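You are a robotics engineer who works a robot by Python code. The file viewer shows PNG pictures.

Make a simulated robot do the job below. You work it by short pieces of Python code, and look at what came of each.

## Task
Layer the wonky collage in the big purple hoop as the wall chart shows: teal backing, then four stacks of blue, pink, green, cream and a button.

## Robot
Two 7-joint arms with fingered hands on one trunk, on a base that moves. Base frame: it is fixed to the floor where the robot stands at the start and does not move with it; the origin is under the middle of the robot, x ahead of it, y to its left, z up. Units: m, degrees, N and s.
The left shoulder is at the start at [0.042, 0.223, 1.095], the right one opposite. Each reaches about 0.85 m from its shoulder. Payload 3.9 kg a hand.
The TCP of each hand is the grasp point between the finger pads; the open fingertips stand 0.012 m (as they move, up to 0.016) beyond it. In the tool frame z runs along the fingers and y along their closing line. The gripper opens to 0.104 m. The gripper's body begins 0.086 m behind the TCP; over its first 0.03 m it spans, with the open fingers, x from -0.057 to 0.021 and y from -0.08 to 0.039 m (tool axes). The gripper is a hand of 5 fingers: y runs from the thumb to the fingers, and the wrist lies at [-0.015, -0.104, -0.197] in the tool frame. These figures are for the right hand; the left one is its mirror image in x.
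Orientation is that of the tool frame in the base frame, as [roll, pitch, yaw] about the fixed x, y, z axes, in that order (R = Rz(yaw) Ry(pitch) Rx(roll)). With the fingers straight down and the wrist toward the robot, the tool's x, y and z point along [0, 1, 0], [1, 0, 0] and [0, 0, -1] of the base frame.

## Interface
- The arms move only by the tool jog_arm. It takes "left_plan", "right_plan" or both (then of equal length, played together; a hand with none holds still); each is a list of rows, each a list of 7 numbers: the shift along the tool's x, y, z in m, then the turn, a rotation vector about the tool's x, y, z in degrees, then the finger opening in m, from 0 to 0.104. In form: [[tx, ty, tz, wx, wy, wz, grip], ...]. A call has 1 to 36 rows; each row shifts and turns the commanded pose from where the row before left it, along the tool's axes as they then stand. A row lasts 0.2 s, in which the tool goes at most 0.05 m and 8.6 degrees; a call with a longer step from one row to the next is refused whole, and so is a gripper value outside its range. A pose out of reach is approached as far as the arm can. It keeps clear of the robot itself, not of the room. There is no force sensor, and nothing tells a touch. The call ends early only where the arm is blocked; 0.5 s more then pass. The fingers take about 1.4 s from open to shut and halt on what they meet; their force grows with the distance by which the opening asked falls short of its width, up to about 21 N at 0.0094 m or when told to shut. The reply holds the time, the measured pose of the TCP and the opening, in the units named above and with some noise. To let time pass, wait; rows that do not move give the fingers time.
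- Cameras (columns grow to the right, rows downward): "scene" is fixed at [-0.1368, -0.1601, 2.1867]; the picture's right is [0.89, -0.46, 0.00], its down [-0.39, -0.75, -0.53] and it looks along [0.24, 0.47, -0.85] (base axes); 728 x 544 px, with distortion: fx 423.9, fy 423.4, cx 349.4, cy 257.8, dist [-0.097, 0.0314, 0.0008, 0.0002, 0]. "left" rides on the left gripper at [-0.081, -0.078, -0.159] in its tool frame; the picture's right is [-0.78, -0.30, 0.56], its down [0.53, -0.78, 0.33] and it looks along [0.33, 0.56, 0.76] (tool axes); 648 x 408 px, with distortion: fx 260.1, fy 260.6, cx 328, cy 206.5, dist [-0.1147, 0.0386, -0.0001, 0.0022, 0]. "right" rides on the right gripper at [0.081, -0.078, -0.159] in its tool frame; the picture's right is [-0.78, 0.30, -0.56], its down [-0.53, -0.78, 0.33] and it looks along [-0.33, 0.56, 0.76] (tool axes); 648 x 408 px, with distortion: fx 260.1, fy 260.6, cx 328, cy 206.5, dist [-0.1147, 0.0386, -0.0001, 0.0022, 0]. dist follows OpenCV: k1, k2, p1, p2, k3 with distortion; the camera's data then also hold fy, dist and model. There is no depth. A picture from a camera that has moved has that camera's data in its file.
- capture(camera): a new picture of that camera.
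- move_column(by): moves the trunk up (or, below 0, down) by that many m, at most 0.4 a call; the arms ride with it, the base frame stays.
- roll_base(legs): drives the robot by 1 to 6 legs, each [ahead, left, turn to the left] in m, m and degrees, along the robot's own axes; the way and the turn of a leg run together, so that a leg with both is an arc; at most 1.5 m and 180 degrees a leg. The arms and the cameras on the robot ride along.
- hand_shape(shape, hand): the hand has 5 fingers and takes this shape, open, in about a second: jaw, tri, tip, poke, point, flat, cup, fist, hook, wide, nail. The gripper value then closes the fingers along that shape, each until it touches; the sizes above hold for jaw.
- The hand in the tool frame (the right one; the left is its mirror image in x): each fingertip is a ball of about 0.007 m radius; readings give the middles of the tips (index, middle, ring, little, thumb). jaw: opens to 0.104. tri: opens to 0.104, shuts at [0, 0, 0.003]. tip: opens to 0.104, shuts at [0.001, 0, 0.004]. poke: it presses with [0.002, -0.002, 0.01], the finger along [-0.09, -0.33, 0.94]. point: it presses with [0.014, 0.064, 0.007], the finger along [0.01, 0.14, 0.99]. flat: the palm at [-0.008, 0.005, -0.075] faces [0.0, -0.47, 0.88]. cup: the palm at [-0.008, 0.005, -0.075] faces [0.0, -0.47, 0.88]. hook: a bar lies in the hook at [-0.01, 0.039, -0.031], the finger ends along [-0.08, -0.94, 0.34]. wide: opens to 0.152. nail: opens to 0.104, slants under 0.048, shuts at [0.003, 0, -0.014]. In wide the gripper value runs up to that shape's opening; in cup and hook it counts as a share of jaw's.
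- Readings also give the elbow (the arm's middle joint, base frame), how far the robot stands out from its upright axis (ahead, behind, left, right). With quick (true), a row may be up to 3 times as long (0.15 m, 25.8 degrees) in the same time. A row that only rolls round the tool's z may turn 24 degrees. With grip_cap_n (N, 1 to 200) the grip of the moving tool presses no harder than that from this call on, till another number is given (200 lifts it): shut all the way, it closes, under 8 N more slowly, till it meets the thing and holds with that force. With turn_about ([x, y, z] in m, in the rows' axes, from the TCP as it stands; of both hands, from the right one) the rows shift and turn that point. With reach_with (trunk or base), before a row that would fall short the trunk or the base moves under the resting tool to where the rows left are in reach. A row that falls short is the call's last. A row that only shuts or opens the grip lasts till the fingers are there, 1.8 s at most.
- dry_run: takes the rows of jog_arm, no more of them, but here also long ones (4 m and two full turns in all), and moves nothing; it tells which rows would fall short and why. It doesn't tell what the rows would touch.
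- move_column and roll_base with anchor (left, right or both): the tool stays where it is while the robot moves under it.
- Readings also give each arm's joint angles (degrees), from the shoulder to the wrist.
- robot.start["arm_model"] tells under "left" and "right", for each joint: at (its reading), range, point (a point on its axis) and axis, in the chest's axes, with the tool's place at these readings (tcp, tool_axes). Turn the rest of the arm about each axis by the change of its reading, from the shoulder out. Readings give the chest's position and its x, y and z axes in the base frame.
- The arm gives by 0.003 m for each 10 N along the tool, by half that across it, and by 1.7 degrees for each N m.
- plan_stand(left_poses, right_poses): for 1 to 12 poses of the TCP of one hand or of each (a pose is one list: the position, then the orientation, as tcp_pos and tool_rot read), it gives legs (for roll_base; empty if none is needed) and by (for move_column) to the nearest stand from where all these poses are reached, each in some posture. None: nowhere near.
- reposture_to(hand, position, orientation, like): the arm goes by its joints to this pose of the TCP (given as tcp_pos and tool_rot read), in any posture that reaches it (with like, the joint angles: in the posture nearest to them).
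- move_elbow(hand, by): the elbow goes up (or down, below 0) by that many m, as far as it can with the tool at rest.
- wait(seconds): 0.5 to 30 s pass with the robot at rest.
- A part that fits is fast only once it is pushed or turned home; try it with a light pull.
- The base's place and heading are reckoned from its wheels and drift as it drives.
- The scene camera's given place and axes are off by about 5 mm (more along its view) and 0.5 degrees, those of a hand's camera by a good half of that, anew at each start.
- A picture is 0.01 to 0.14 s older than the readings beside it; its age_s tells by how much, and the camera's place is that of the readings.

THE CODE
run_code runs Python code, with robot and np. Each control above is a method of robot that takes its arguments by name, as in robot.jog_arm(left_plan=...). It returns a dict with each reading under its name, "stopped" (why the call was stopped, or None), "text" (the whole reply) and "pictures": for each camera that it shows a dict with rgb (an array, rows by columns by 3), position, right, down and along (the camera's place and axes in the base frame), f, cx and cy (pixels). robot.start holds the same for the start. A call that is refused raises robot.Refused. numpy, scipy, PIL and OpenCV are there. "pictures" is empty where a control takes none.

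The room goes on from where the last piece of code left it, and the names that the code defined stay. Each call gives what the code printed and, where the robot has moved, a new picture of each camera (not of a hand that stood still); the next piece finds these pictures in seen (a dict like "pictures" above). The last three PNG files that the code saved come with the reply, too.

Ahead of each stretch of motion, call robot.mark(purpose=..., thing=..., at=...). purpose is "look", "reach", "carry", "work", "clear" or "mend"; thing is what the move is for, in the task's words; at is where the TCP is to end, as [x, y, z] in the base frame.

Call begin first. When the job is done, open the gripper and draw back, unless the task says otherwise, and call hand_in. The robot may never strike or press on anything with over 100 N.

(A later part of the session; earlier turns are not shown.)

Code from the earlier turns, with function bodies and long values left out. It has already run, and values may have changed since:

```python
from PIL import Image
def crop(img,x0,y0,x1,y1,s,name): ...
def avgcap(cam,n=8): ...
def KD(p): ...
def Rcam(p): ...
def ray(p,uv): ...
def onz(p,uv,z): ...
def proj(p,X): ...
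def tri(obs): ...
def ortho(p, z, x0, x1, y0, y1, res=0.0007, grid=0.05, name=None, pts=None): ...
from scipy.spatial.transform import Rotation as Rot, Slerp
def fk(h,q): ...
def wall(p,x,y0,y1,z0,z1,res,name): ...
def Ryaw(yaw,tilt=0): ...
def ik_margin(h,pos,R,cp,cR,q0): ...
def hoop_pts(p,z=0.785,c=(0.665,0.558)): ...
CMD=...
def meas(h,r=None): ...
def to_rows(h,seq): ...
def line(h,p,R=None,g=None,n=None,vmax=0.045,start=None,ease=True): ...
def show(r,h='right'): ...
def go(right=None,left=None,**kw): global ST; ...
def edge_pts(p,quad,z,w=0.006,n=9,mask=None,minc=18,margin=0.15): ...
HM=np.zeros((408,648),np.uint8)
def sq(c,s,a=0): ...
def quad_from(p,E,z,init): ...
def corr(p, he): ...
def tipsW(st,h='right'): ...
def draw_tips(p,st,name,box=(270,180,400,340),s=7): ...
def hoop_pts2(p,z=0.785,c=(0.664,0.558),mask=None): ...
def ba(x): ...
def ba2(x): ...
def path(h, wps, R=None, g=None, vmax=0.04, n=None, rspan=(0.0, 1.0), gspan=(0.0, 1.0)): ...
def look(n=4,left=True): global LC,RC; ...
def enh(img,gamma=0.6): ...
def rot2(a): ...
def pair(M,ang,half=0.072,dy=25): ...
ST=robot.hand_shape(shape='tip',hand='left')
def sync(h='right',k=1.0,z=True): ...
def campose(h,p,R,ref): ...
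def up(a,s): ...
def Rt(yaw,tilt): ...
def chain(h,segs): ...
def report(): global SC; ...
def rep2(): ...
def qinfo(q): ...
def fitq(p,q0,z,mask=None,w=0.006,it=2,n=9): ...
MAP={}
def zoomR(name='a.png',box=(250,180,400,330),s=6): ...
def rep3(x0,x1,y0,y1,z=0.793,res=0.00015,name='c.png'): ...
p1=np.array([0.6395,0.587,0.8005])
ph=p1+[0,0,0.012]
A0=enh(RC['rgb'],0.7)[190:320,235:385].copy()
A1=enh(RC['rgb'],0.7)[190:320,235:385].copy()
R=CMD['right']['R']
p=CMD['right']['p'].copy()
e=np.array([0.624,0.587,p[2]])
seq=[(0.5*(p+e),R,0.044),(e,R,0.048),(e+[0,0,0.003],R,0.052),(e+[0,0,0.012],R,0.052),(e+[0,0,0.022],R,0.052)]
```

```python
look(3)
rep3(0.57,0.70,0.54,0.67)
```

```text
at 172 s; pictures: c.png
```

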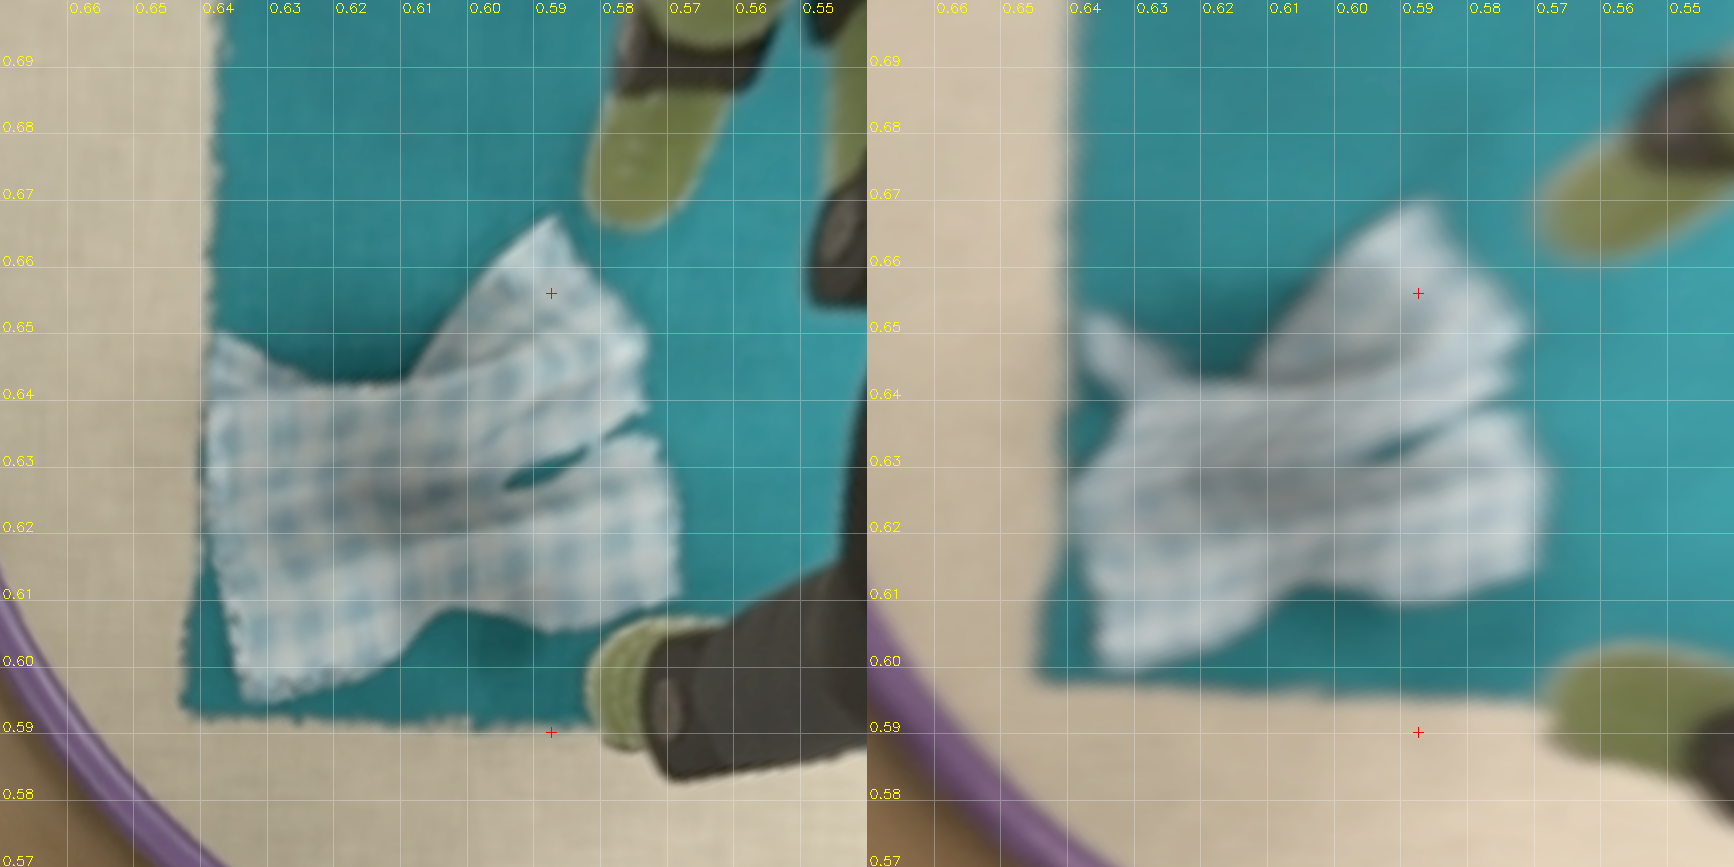

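```python
look(6)
Image.fromarray(up(enh(RC['rgb'],0.8),2.5)).save('a.png')
Image.fromarray(up(enh(LC['rgb'],0.8),2.5)).save('b.png')
SC=avgcap('scene',6)
Image.fromarray(up(SC['rgb'],2)).save('c.png')
print(ST['text'])
```

```text
time: 171.8
left_tcp_pos: [0.7017, 0.788, 0.8844]
left_tool_rot: [163.9, 25.7, 56.4]
left_finger_gap: 0.0195
left_shape: tip
left_fingertips: [[-0.0006, 0.017, 0.0035], [0.0079, -0.0041, -0.0468], [0.0247, -0.0069, -0.0553], [0.0364, -0.0077, -0.0625], [-0.0001, -0.0172, 0.0033]]
left_joint angles: [85.8, 74.6, -34.5, 113.3, 109.2, -63.9, 16.5]
left_elbow: [0.3922, 1.0804, 0.8749]
right_tcp_pos: [0.6233, 0.5871, 0.8251]
right_tool_rot: [-179.9, -0.1, 90.2]
right_finger_gap: 0.0512
right_shape: tip
right_fingertips: [[0.0001, 0.0327, 0.0039], [-0.0088, -0.0043, -0.0475], [-0.0247, -0.0066, -0.0552], [-0.0372, -0.0088, -0.0619], [0.0004, -0.0331, 0.0034]]
right_joint angles: [139.5, 11.4, -88.2, 119.5, -98.9, 94.5, -72.4]
right_elbow: [0.5889, 0.2751, 1.051]
right joints allow a turn about the tool's z of: [280.0, -80.0]
trunk travel left (down, up): [-0.055, 0.336]
robot x, y, heading: [0.1813, 0.5425, 0.2]
stands out: [0.574, 0.456, 0.611, 0.328]
chest position: [0.2645, 0.5468, 0.9175]
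chest axes: [[0.9211, 0.0003, -0.3893], [-0.0011, 1.0, -0.0018], [0.3893, 0.0021, 0.9211]]
at 172 s; pictures: a.png, b.png, c.png
```

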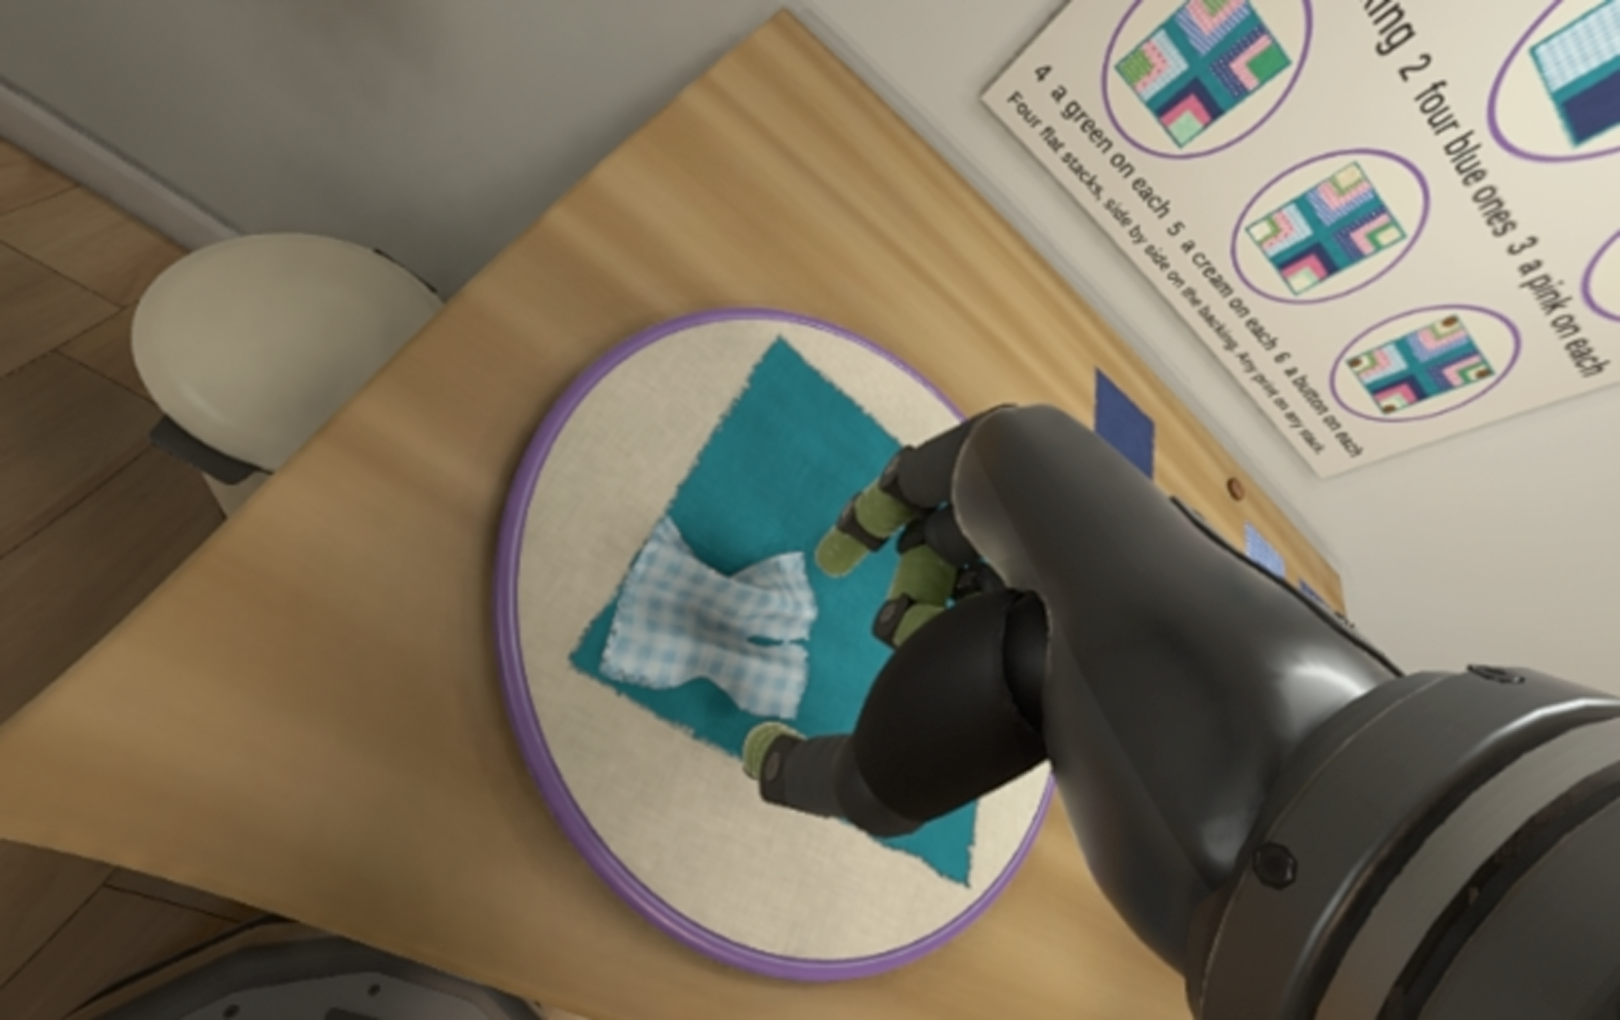

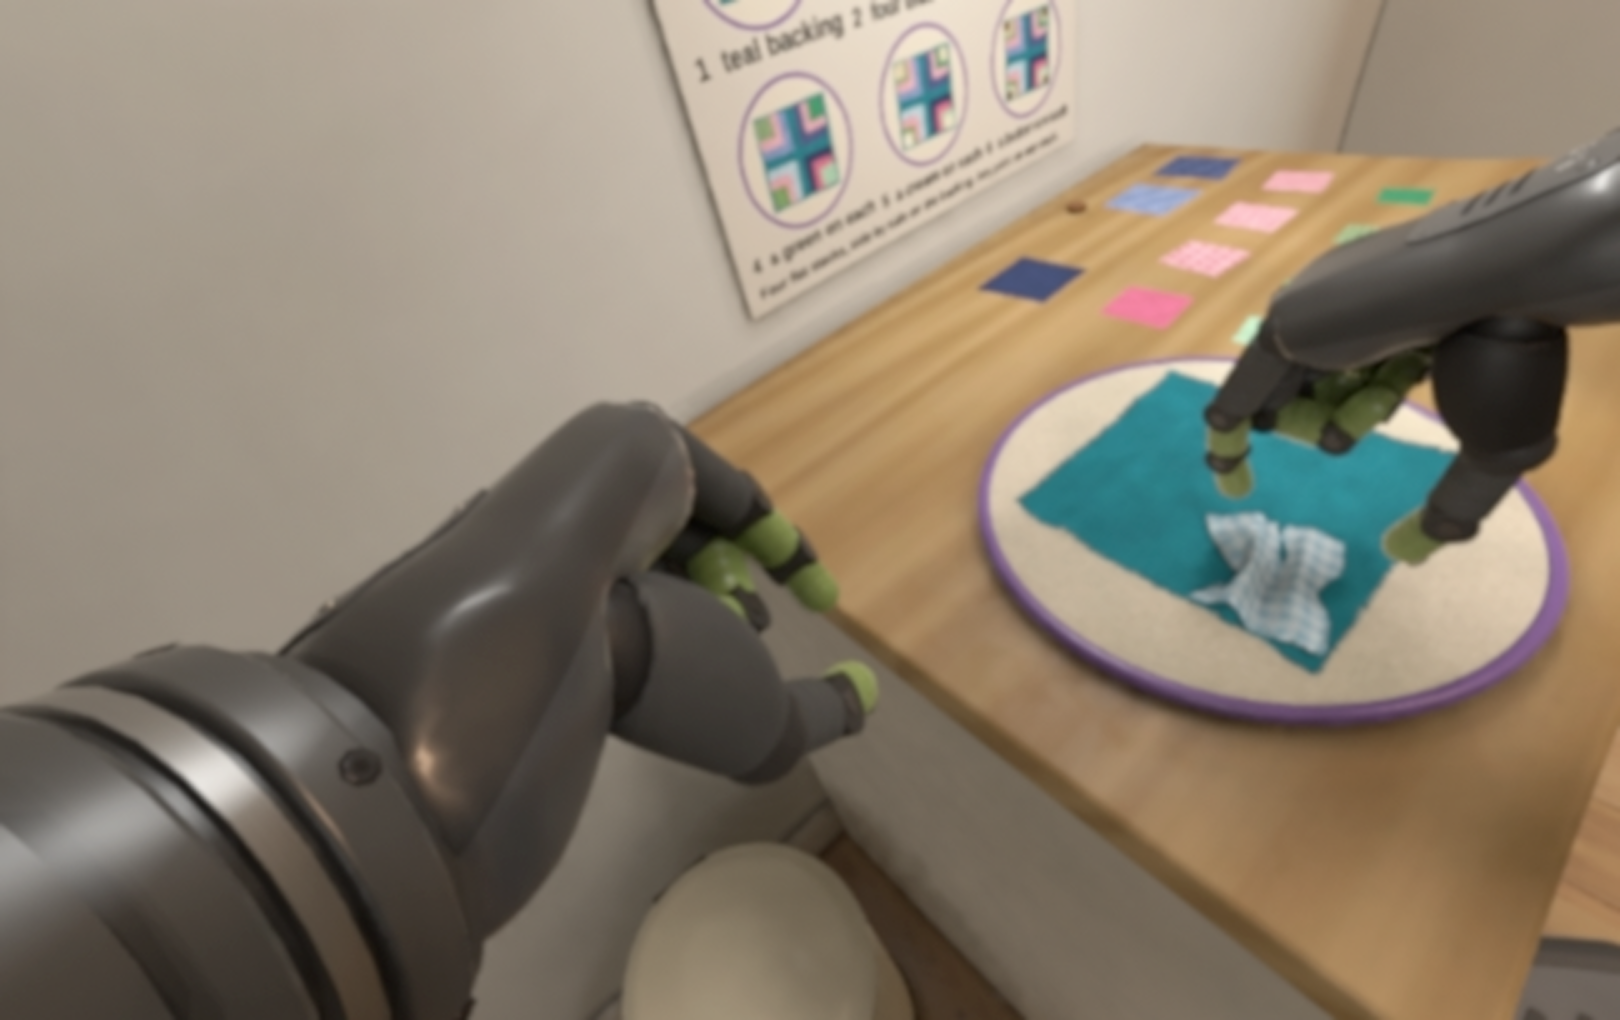

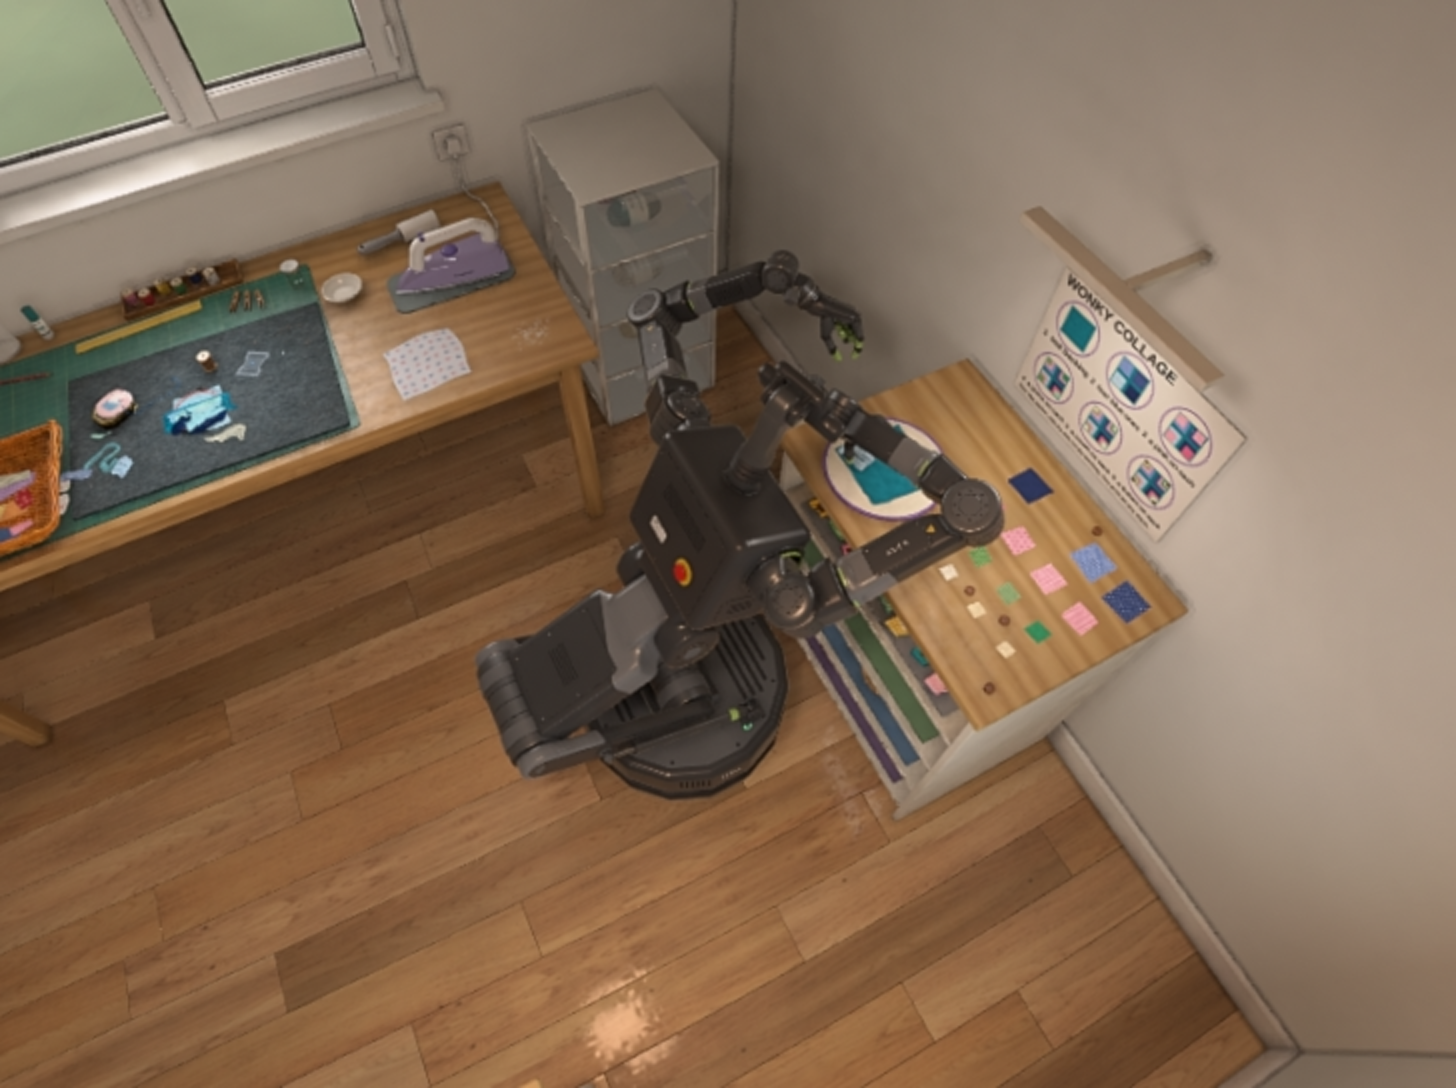

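```python
look(12)
crop(enh(RC['rgb'],0.8),225,195,345,300,12,'a.png')
crop(enh(LC['rgb'],0.8),465,190,555,275,14,'b.png')
print(RC['position'],LC['position'])
```

```text
[0.54612457 0.6689909  0.98396985] [0.5915 0.8381 1.0371]
at 172 s; pictures: a.png, b.png
```

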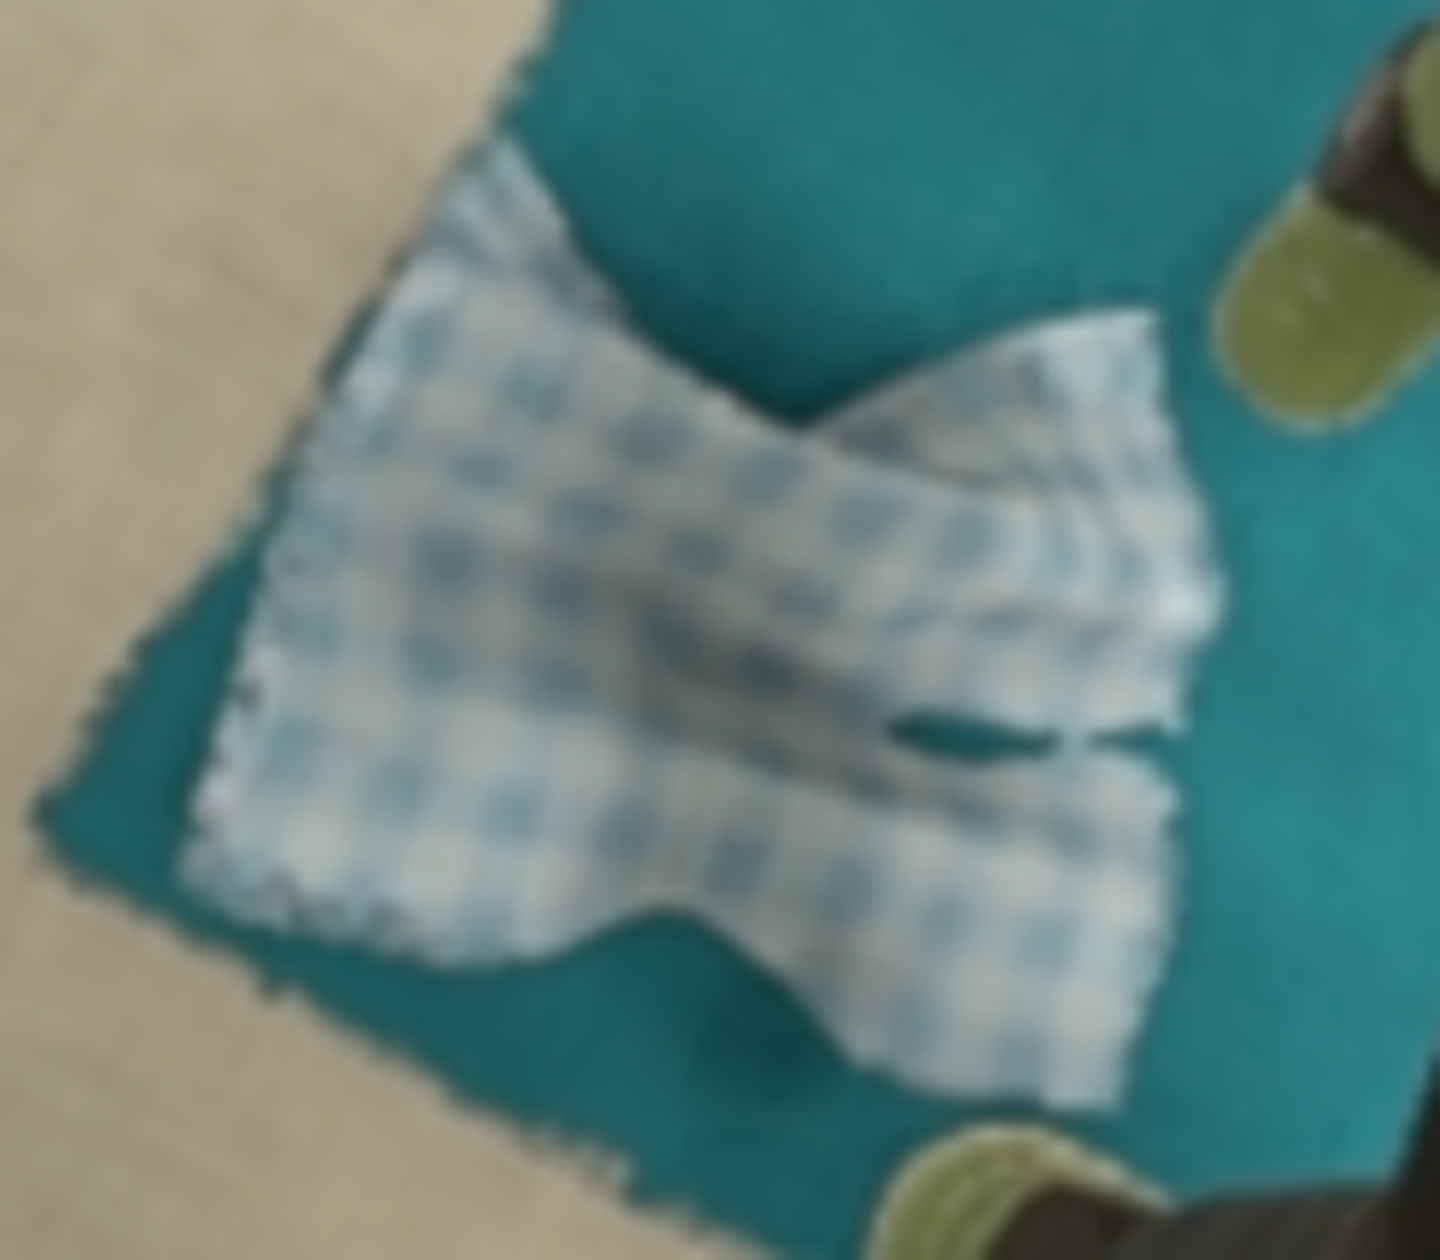

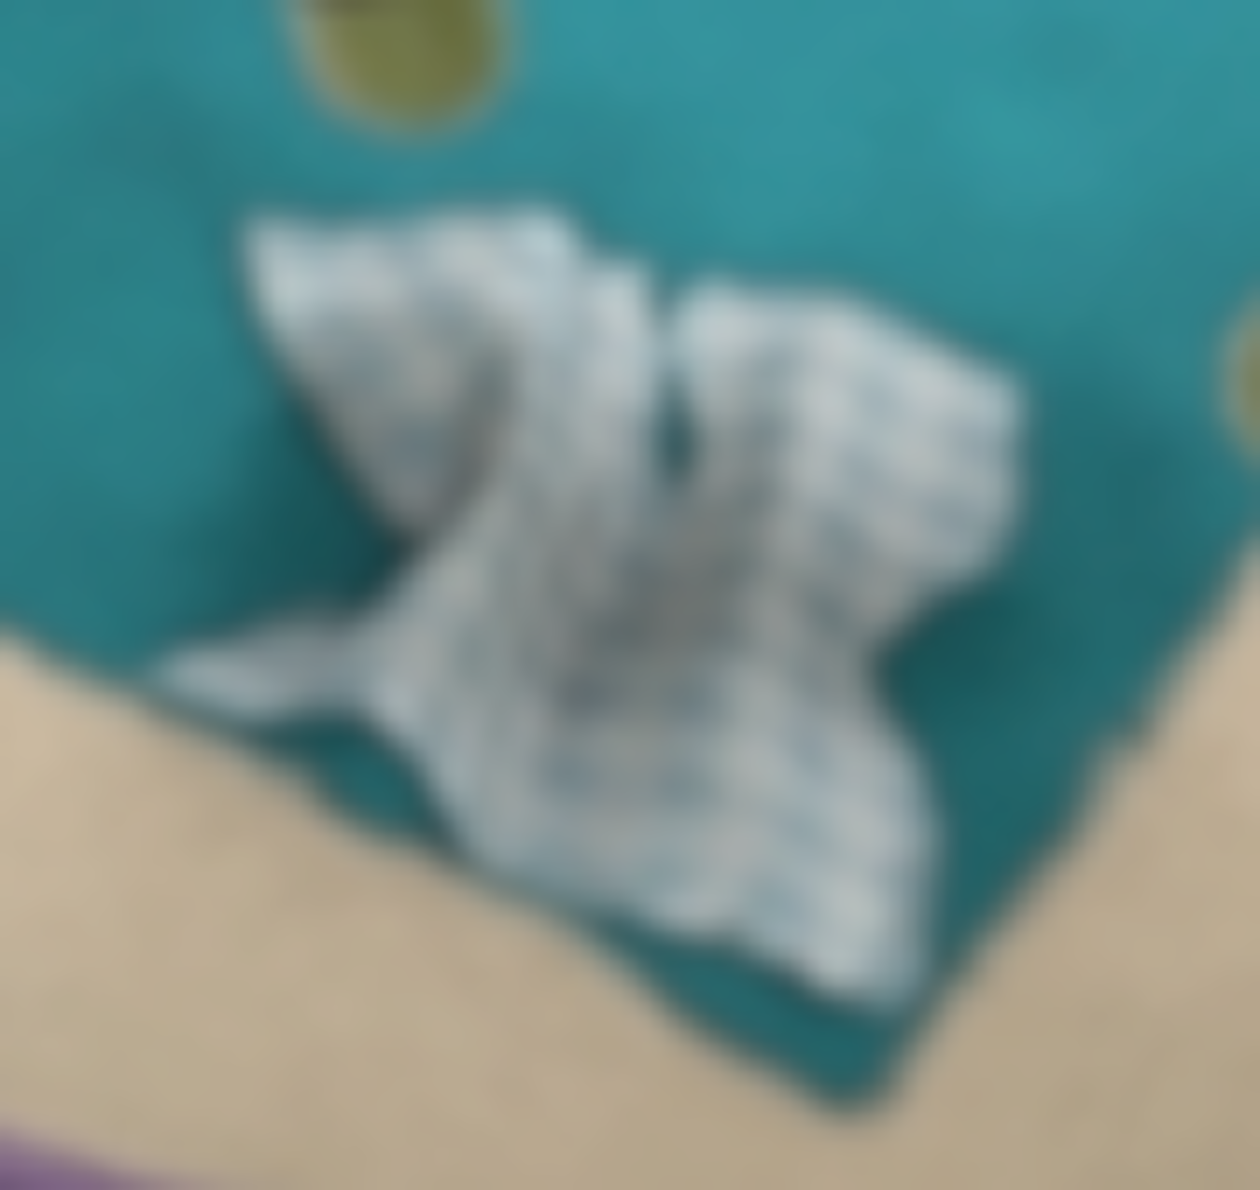

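```python
print({k:np.round(qinfo(v)[0],4) for k,v in MAP.items()} if isinstance(MAP,dict) else MAP)
sync('right')
tgt=np.array([0.9097,0.3828,0.818])
seq=path('right',[[0.68,0.55,0.85],[0.85,0.42,0.85],tgt],R=Rt(91,0.5),g=0.020,vmax=0.048)
rows=to_rows('right',seq); print(len(rows))
print(robot.dry_run(right_plan=rows)['text'])
```

```text
{'b1': array([0.9097, 0.3848]), 'b2': array([0.9063, 0.2862]), 'b3': array([0.9077, 0.1877]), 'b4': array([0.9077, 0.0893]), 'p1': array([0.8035, 0.3873]), 'p2': array([0.8054, 0.2946]), 'p3': array([0.8032, 0.1991]), 'p4': array([0.8027, 0.1046]), 'g1': array([0.715 , 0.3874]), 'g2': array([0.7144, 0.2995]), 'g3': array([0.7134, 0.2103]), 'g4': array([0.713 , 0.1206]), 'c1': array([0.6399, 0.3895]), 'c2': array([0.6392, 0.2998]), 'c3': array([0.6384, 0.2106]), 'c4': array([0.6373, 0.1203])}
12
every row is in reach
right fingertips at the last pose, as now bent (base frame): [[0.943, 0.382, 0.812], [0.907, 0.373, 0.863], [0.904, 0.357, 0.872], [0.902, 0.345, 0.878], [0.877, 0.381, 0.813]]
at 172 s; pictures: scene
```

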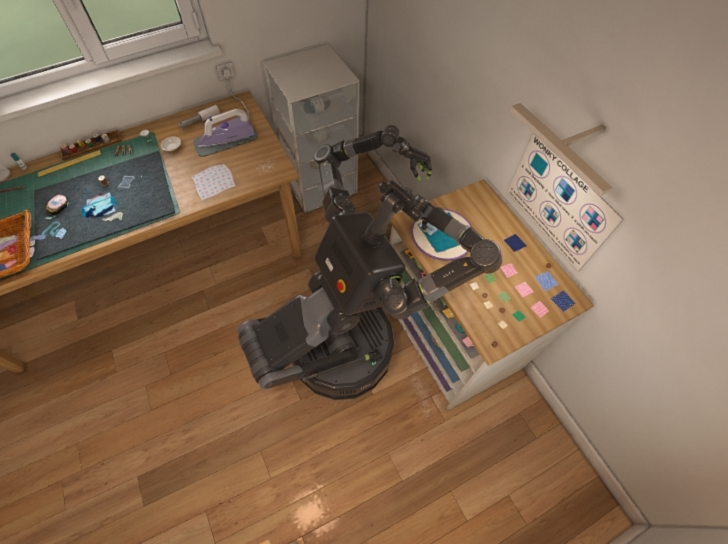

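```python
robot.mark(purpose='reach',thing='navy blue square',at=[0.9097,0.3828,0.79])
r=go(seq)
look(4)
q,cnt=fitq(RC,MAP['b1'],0.7805,mask=HM); print(cnt, qinfo(q))
P=tipsW(ST)[[0,4]]
ortho(RC,0.7805,0.85,0.97,0.325,0.445,res=0.00015,grid=0.01,name='a.png',pts=np.r_[P[:,:2],q])
```

```text
t 174.7 stop None pos [0.9093 0.381  0.8147] rot [-179.1, 0.0, 90.8] err mm [-0.4 -1.8 -3.3] gap 0.0195 q [127.0, 31.6, -93.0, 75.9, -105.0, 71.3, -133.5]
   idx [0.0015 0.0139 0.0019] thumb [ 0.0001 -0.0148  0.0021]
[6 0 6 9] (array([0.9100432 , 0.38475075]), 0.7394963084011721, array([0.07128087, 0.06774993, 0.06639932, 0.06613094]))
at 175 s; pictures: scene, right, a.png
```

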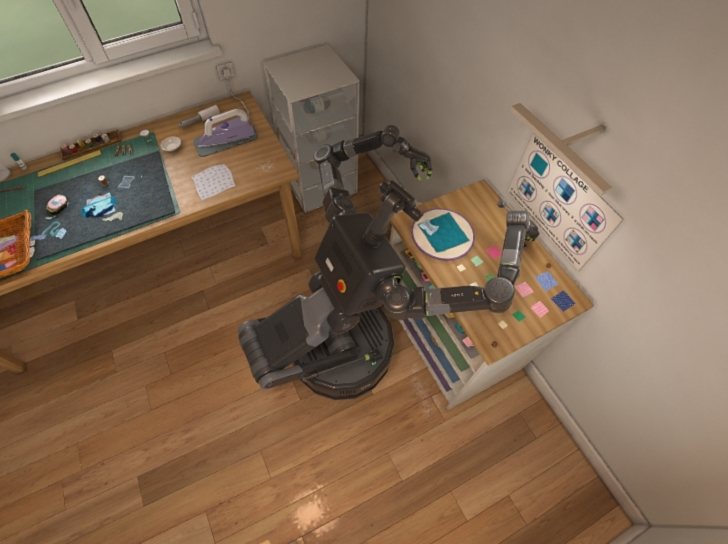

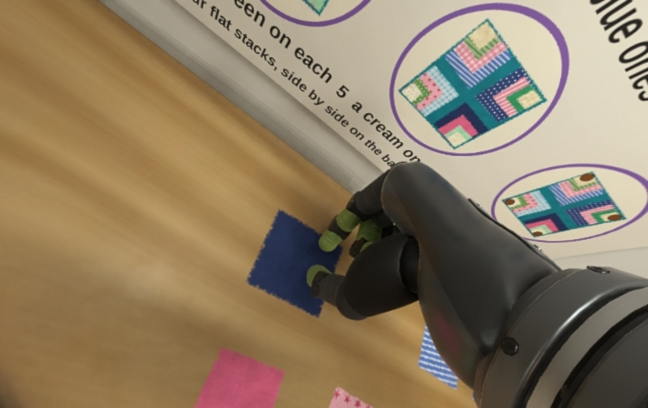

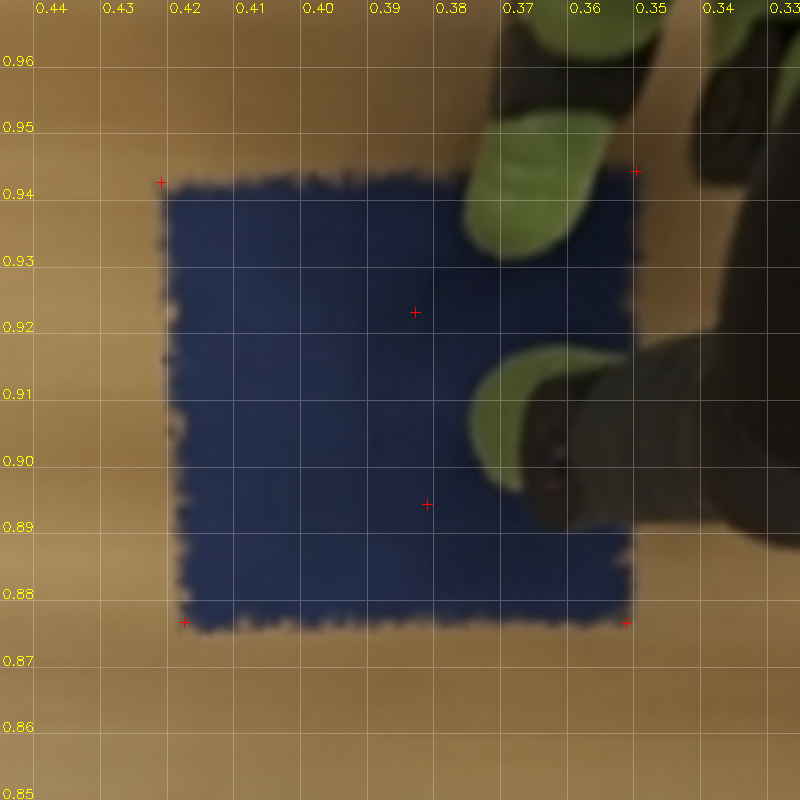

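```python
def rd(n=6,h='right'):
    P=[];F=[];G=[];Rr=[]
    for i in range(n):
        r=robot.capture(camera='scene'); P.append(r[h+'_tcp_pos']);F.append(r[h+'_fingertips']);G.append(r[h+'_finger_gap']); Rr.append(meas(h,r)[1])
    Rm=Rot.from_matrix(np.array(Rr)).mean().as_matrix()
    P=np.array(P);F=np.array(F)
    W=P.mean(0)+F.mean(0)[[0,4]]@Rm.T
    print('t',r['time'],'p',np.round(P.mean(0),4),'sd',np.round(P.std(0)*1000,2),'gap',np.round(np.mean(G),4),'idx',np.round(F.mean(0)[0],4),'th',np.round(F.mean(0)[4],4),'rpy',np.round(Rot.from_matrix(Rm).as_euler('xyz',degrees=True),2)); print('   tips W',np.round(W,4).tolist())
    return P.mean(0),Rm,W
rd()
print(CMD['right']['p'])
```

```text
Traceback (most recent call last):
  File "code78", line 10, in <module>
    rd()
    ~~^^
  File "code78", line 4, in rd
    r=robot.capture(camera='scene'); P.append(r[h+'_tcp_pos']);F.append(r[h+'_fingertips']);G.append(r[h+'_finger_gap']); Rr.append(meas(h,r)[1])
                                              ~^^^^^^^^^^^^^^
KeyError: 'right_tcp_pos'
at 175 s; pictures: none, as the robot has not moved
```

```python
r=robot.capture(camera='right'); print(r.keys()); print(r['text'])
d=robot.dry_run(right_plan=[[0,0,0,0,0,0,0.02]]); print(d.keys()); print(d['text'])
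```

```text
dict_keys(['stopped', 'text', 'taken', 'pictures'])
taken
dict_keys(['stopped', 'text', 'every row is in reach', 'right fingertips at the last pose, as now bent (base frame)', 'pictures'])
every row is in reach
right fingertips at the last pose, as now bent (base frame): [[0.923, 0.383, 0.813], [0.907, 0.373, 0.864], [0.904, 0.357, 0.872], [0.903, 0.345, 0.879], [0.895, 0.382, 0.814]]
at 175 s; pictures: scene
```

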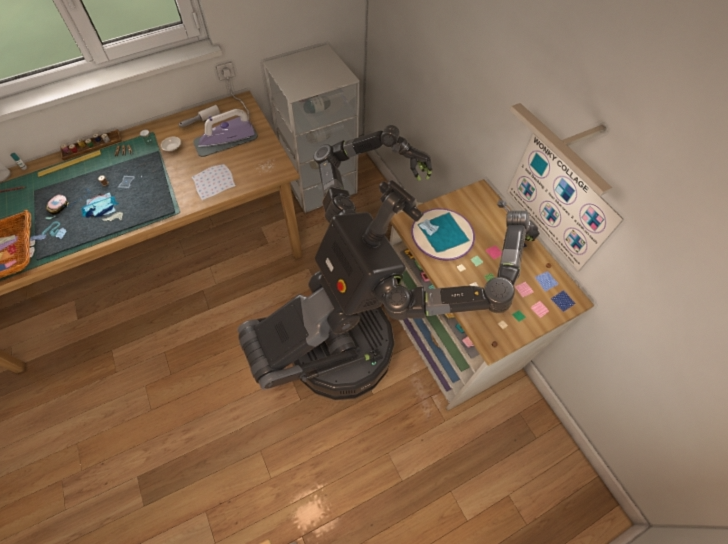

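```python
def tipsrep(st=None,h='right'):
    st=st or ST; W=tipsW(st,h)[[0,4]]; print('   tips W',np.round(W,4).tolist(),'span',round(float(np.linalg.norm(W[0]-W[1])),4))
sync('right')
c=np.array([0.9098,0.3848]); R=Rt(91,0.5)
robot.mark(purpose='reach',thing='navy blue square',at=[c[0],c[1],0.79])
seq=chain('right',[lambda: line('right',[c[0],c[1],0.800],R,0.0245,n=3),
                   lambda: line('right',[c[0],c[1],0.788],R,0.0245,n=3)])
seq[0]=(seq[0][0],seq[0][1],0.0245); seq[1]=(seq[1][0],seq[1][1],0.0245)
r=go(seq); tipsrep()
look(4); zoomR('a.png',(250,190,390,330),7)
```

```text
t 176.5 stop None pos [0.9114 0.3856 0.7927] rot [-179.4, 0.0, 90.7] err mm [1.6 0.8 4.7] gap 0.0251 q [124.9, 31.8, -93.8, 77.4, -107.3, 69.2, -131.1]
   idx [-0.0004  0.019   0.0039] thumb [ 0.0002 -0.0197  0.0035]
   tips W [[0.9304, 0.3854, 0.7886], [0.8917, 0.3856, 0.7894]] span 0.0387
at 176 s; pictures: scene, right, a.png
```

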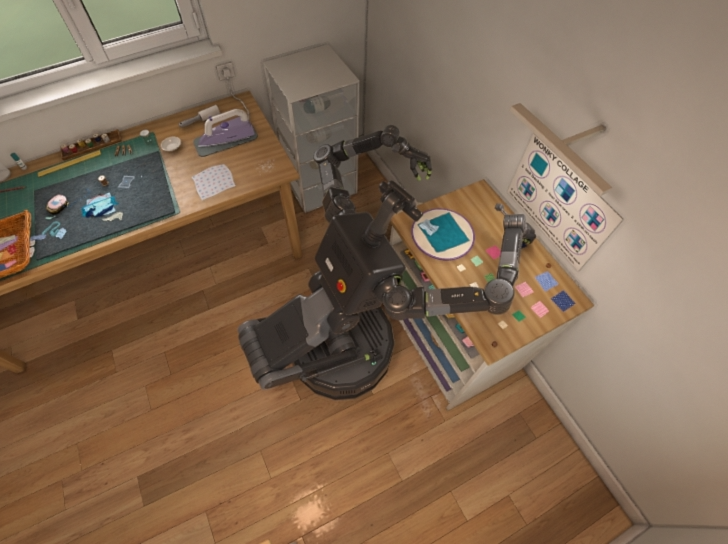

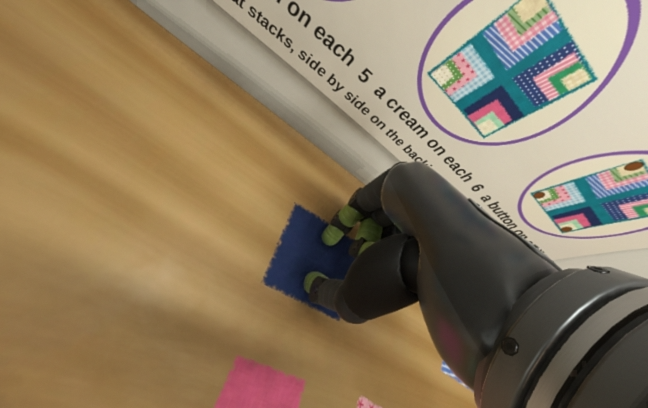

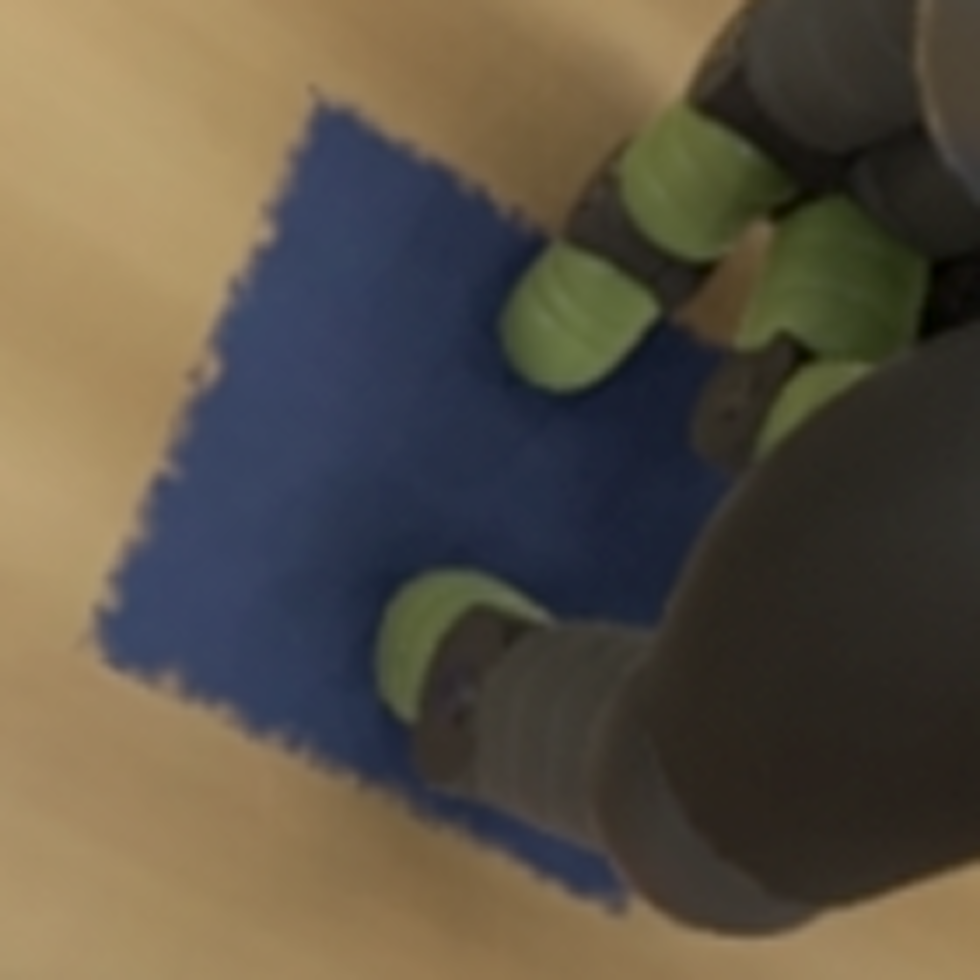

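```python
p=CMD['right']['p'].copy(); R=CMD['right']['R']
seq=[(p,R,g) for g in (0.020,0.016,0.012,0.008)]
r=go(seq); tipsrep()
look(4); zoomR('a.png',(250,190,390,330),7); crop(enh(LC['rgb']),370,70,460,150,9,'b.png')
```

```text
t 178.0 stop None pos [0.9122 0.3847 0.7894] rot [-179.3, 0.0, 90.7] err mm [ 2.4 -0.1  1.4] gap 0.0106 q [124.7, 31.7, -93.9, 77.4, -107.4, 69.1, -131.1]
   idx [0.0036 0.0044 0.0026] thumb [-0.0053 -0.0022 -0.0022]
   tips W [[0.9165, 0.3884, 0.7867], [0.9101, 0.3794, 0.7916]] span 0.0121
at 178 s; pictures: scene, right, a.png, b.png
```

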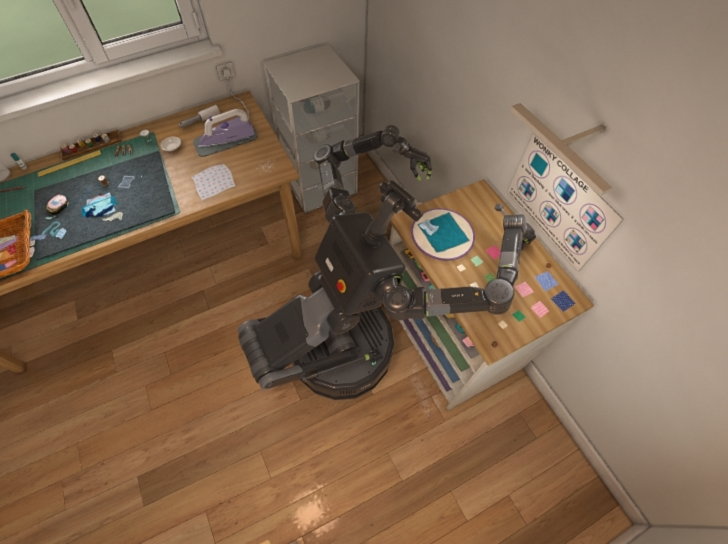

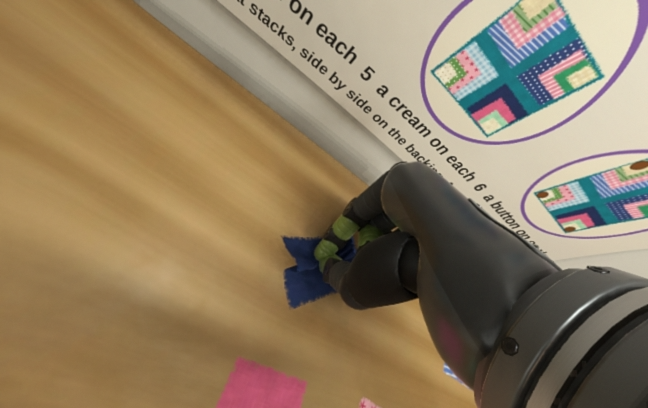

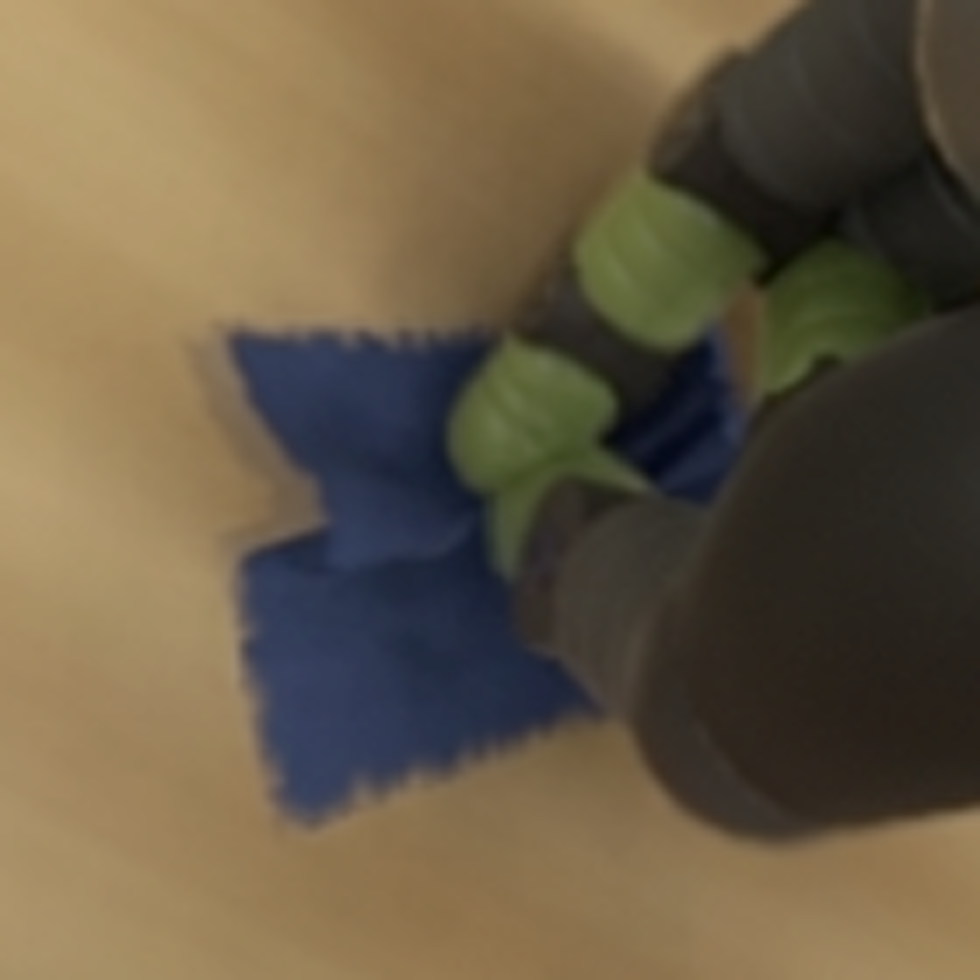

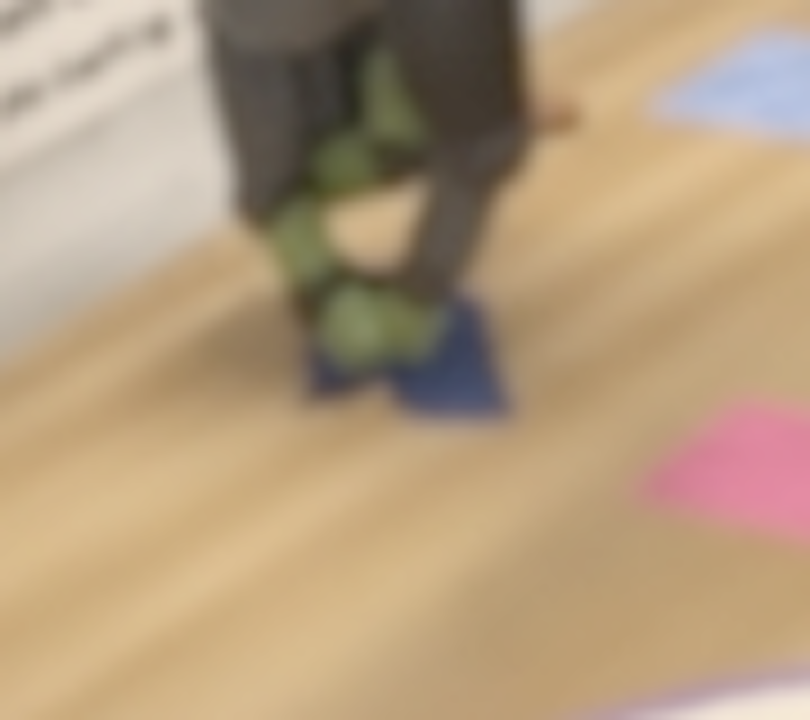

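```python
robot.mark(purpose='carry',thing='navy blue square',at=[0.623,0.517,0.803])
p=CMD['right']['p'].copy(); R=CMD['right']['R']
seq=line('right',[p[0]-0.004,p[1]+0.002,0.835],R,0.0,n=5)
seq=[(a,b,0.0) for a,b,c_ in seq]
r=go(seq,grip_cap_n=4); tipsrep()
look(4); zoomR('a.png',(250,190,390,330),7); crop(enh(LC['rgb']),370,55,460,135,9,'b.png')
```

```text
t 179.9 stop None pos [0.9064 0.3874 0.8363] rot [-179.3, 0.0, 90.7] err mm [0.6 0.6 1.3] gap 0.0001 q [128.6, 30.9, -91.8, 75.7, -104.3, 73.5, -133.4]
   idx [0.0007 0.0049 0.0037] thumb [ 0.0003 -0.0048  0.0036]
   tips W [[0.9112, 0.3882, 0.8325], [0.9016, 0.3876, 0.8328]] span 0.0097
at 180 s; pictures: scene, right, a.png, b.png
```

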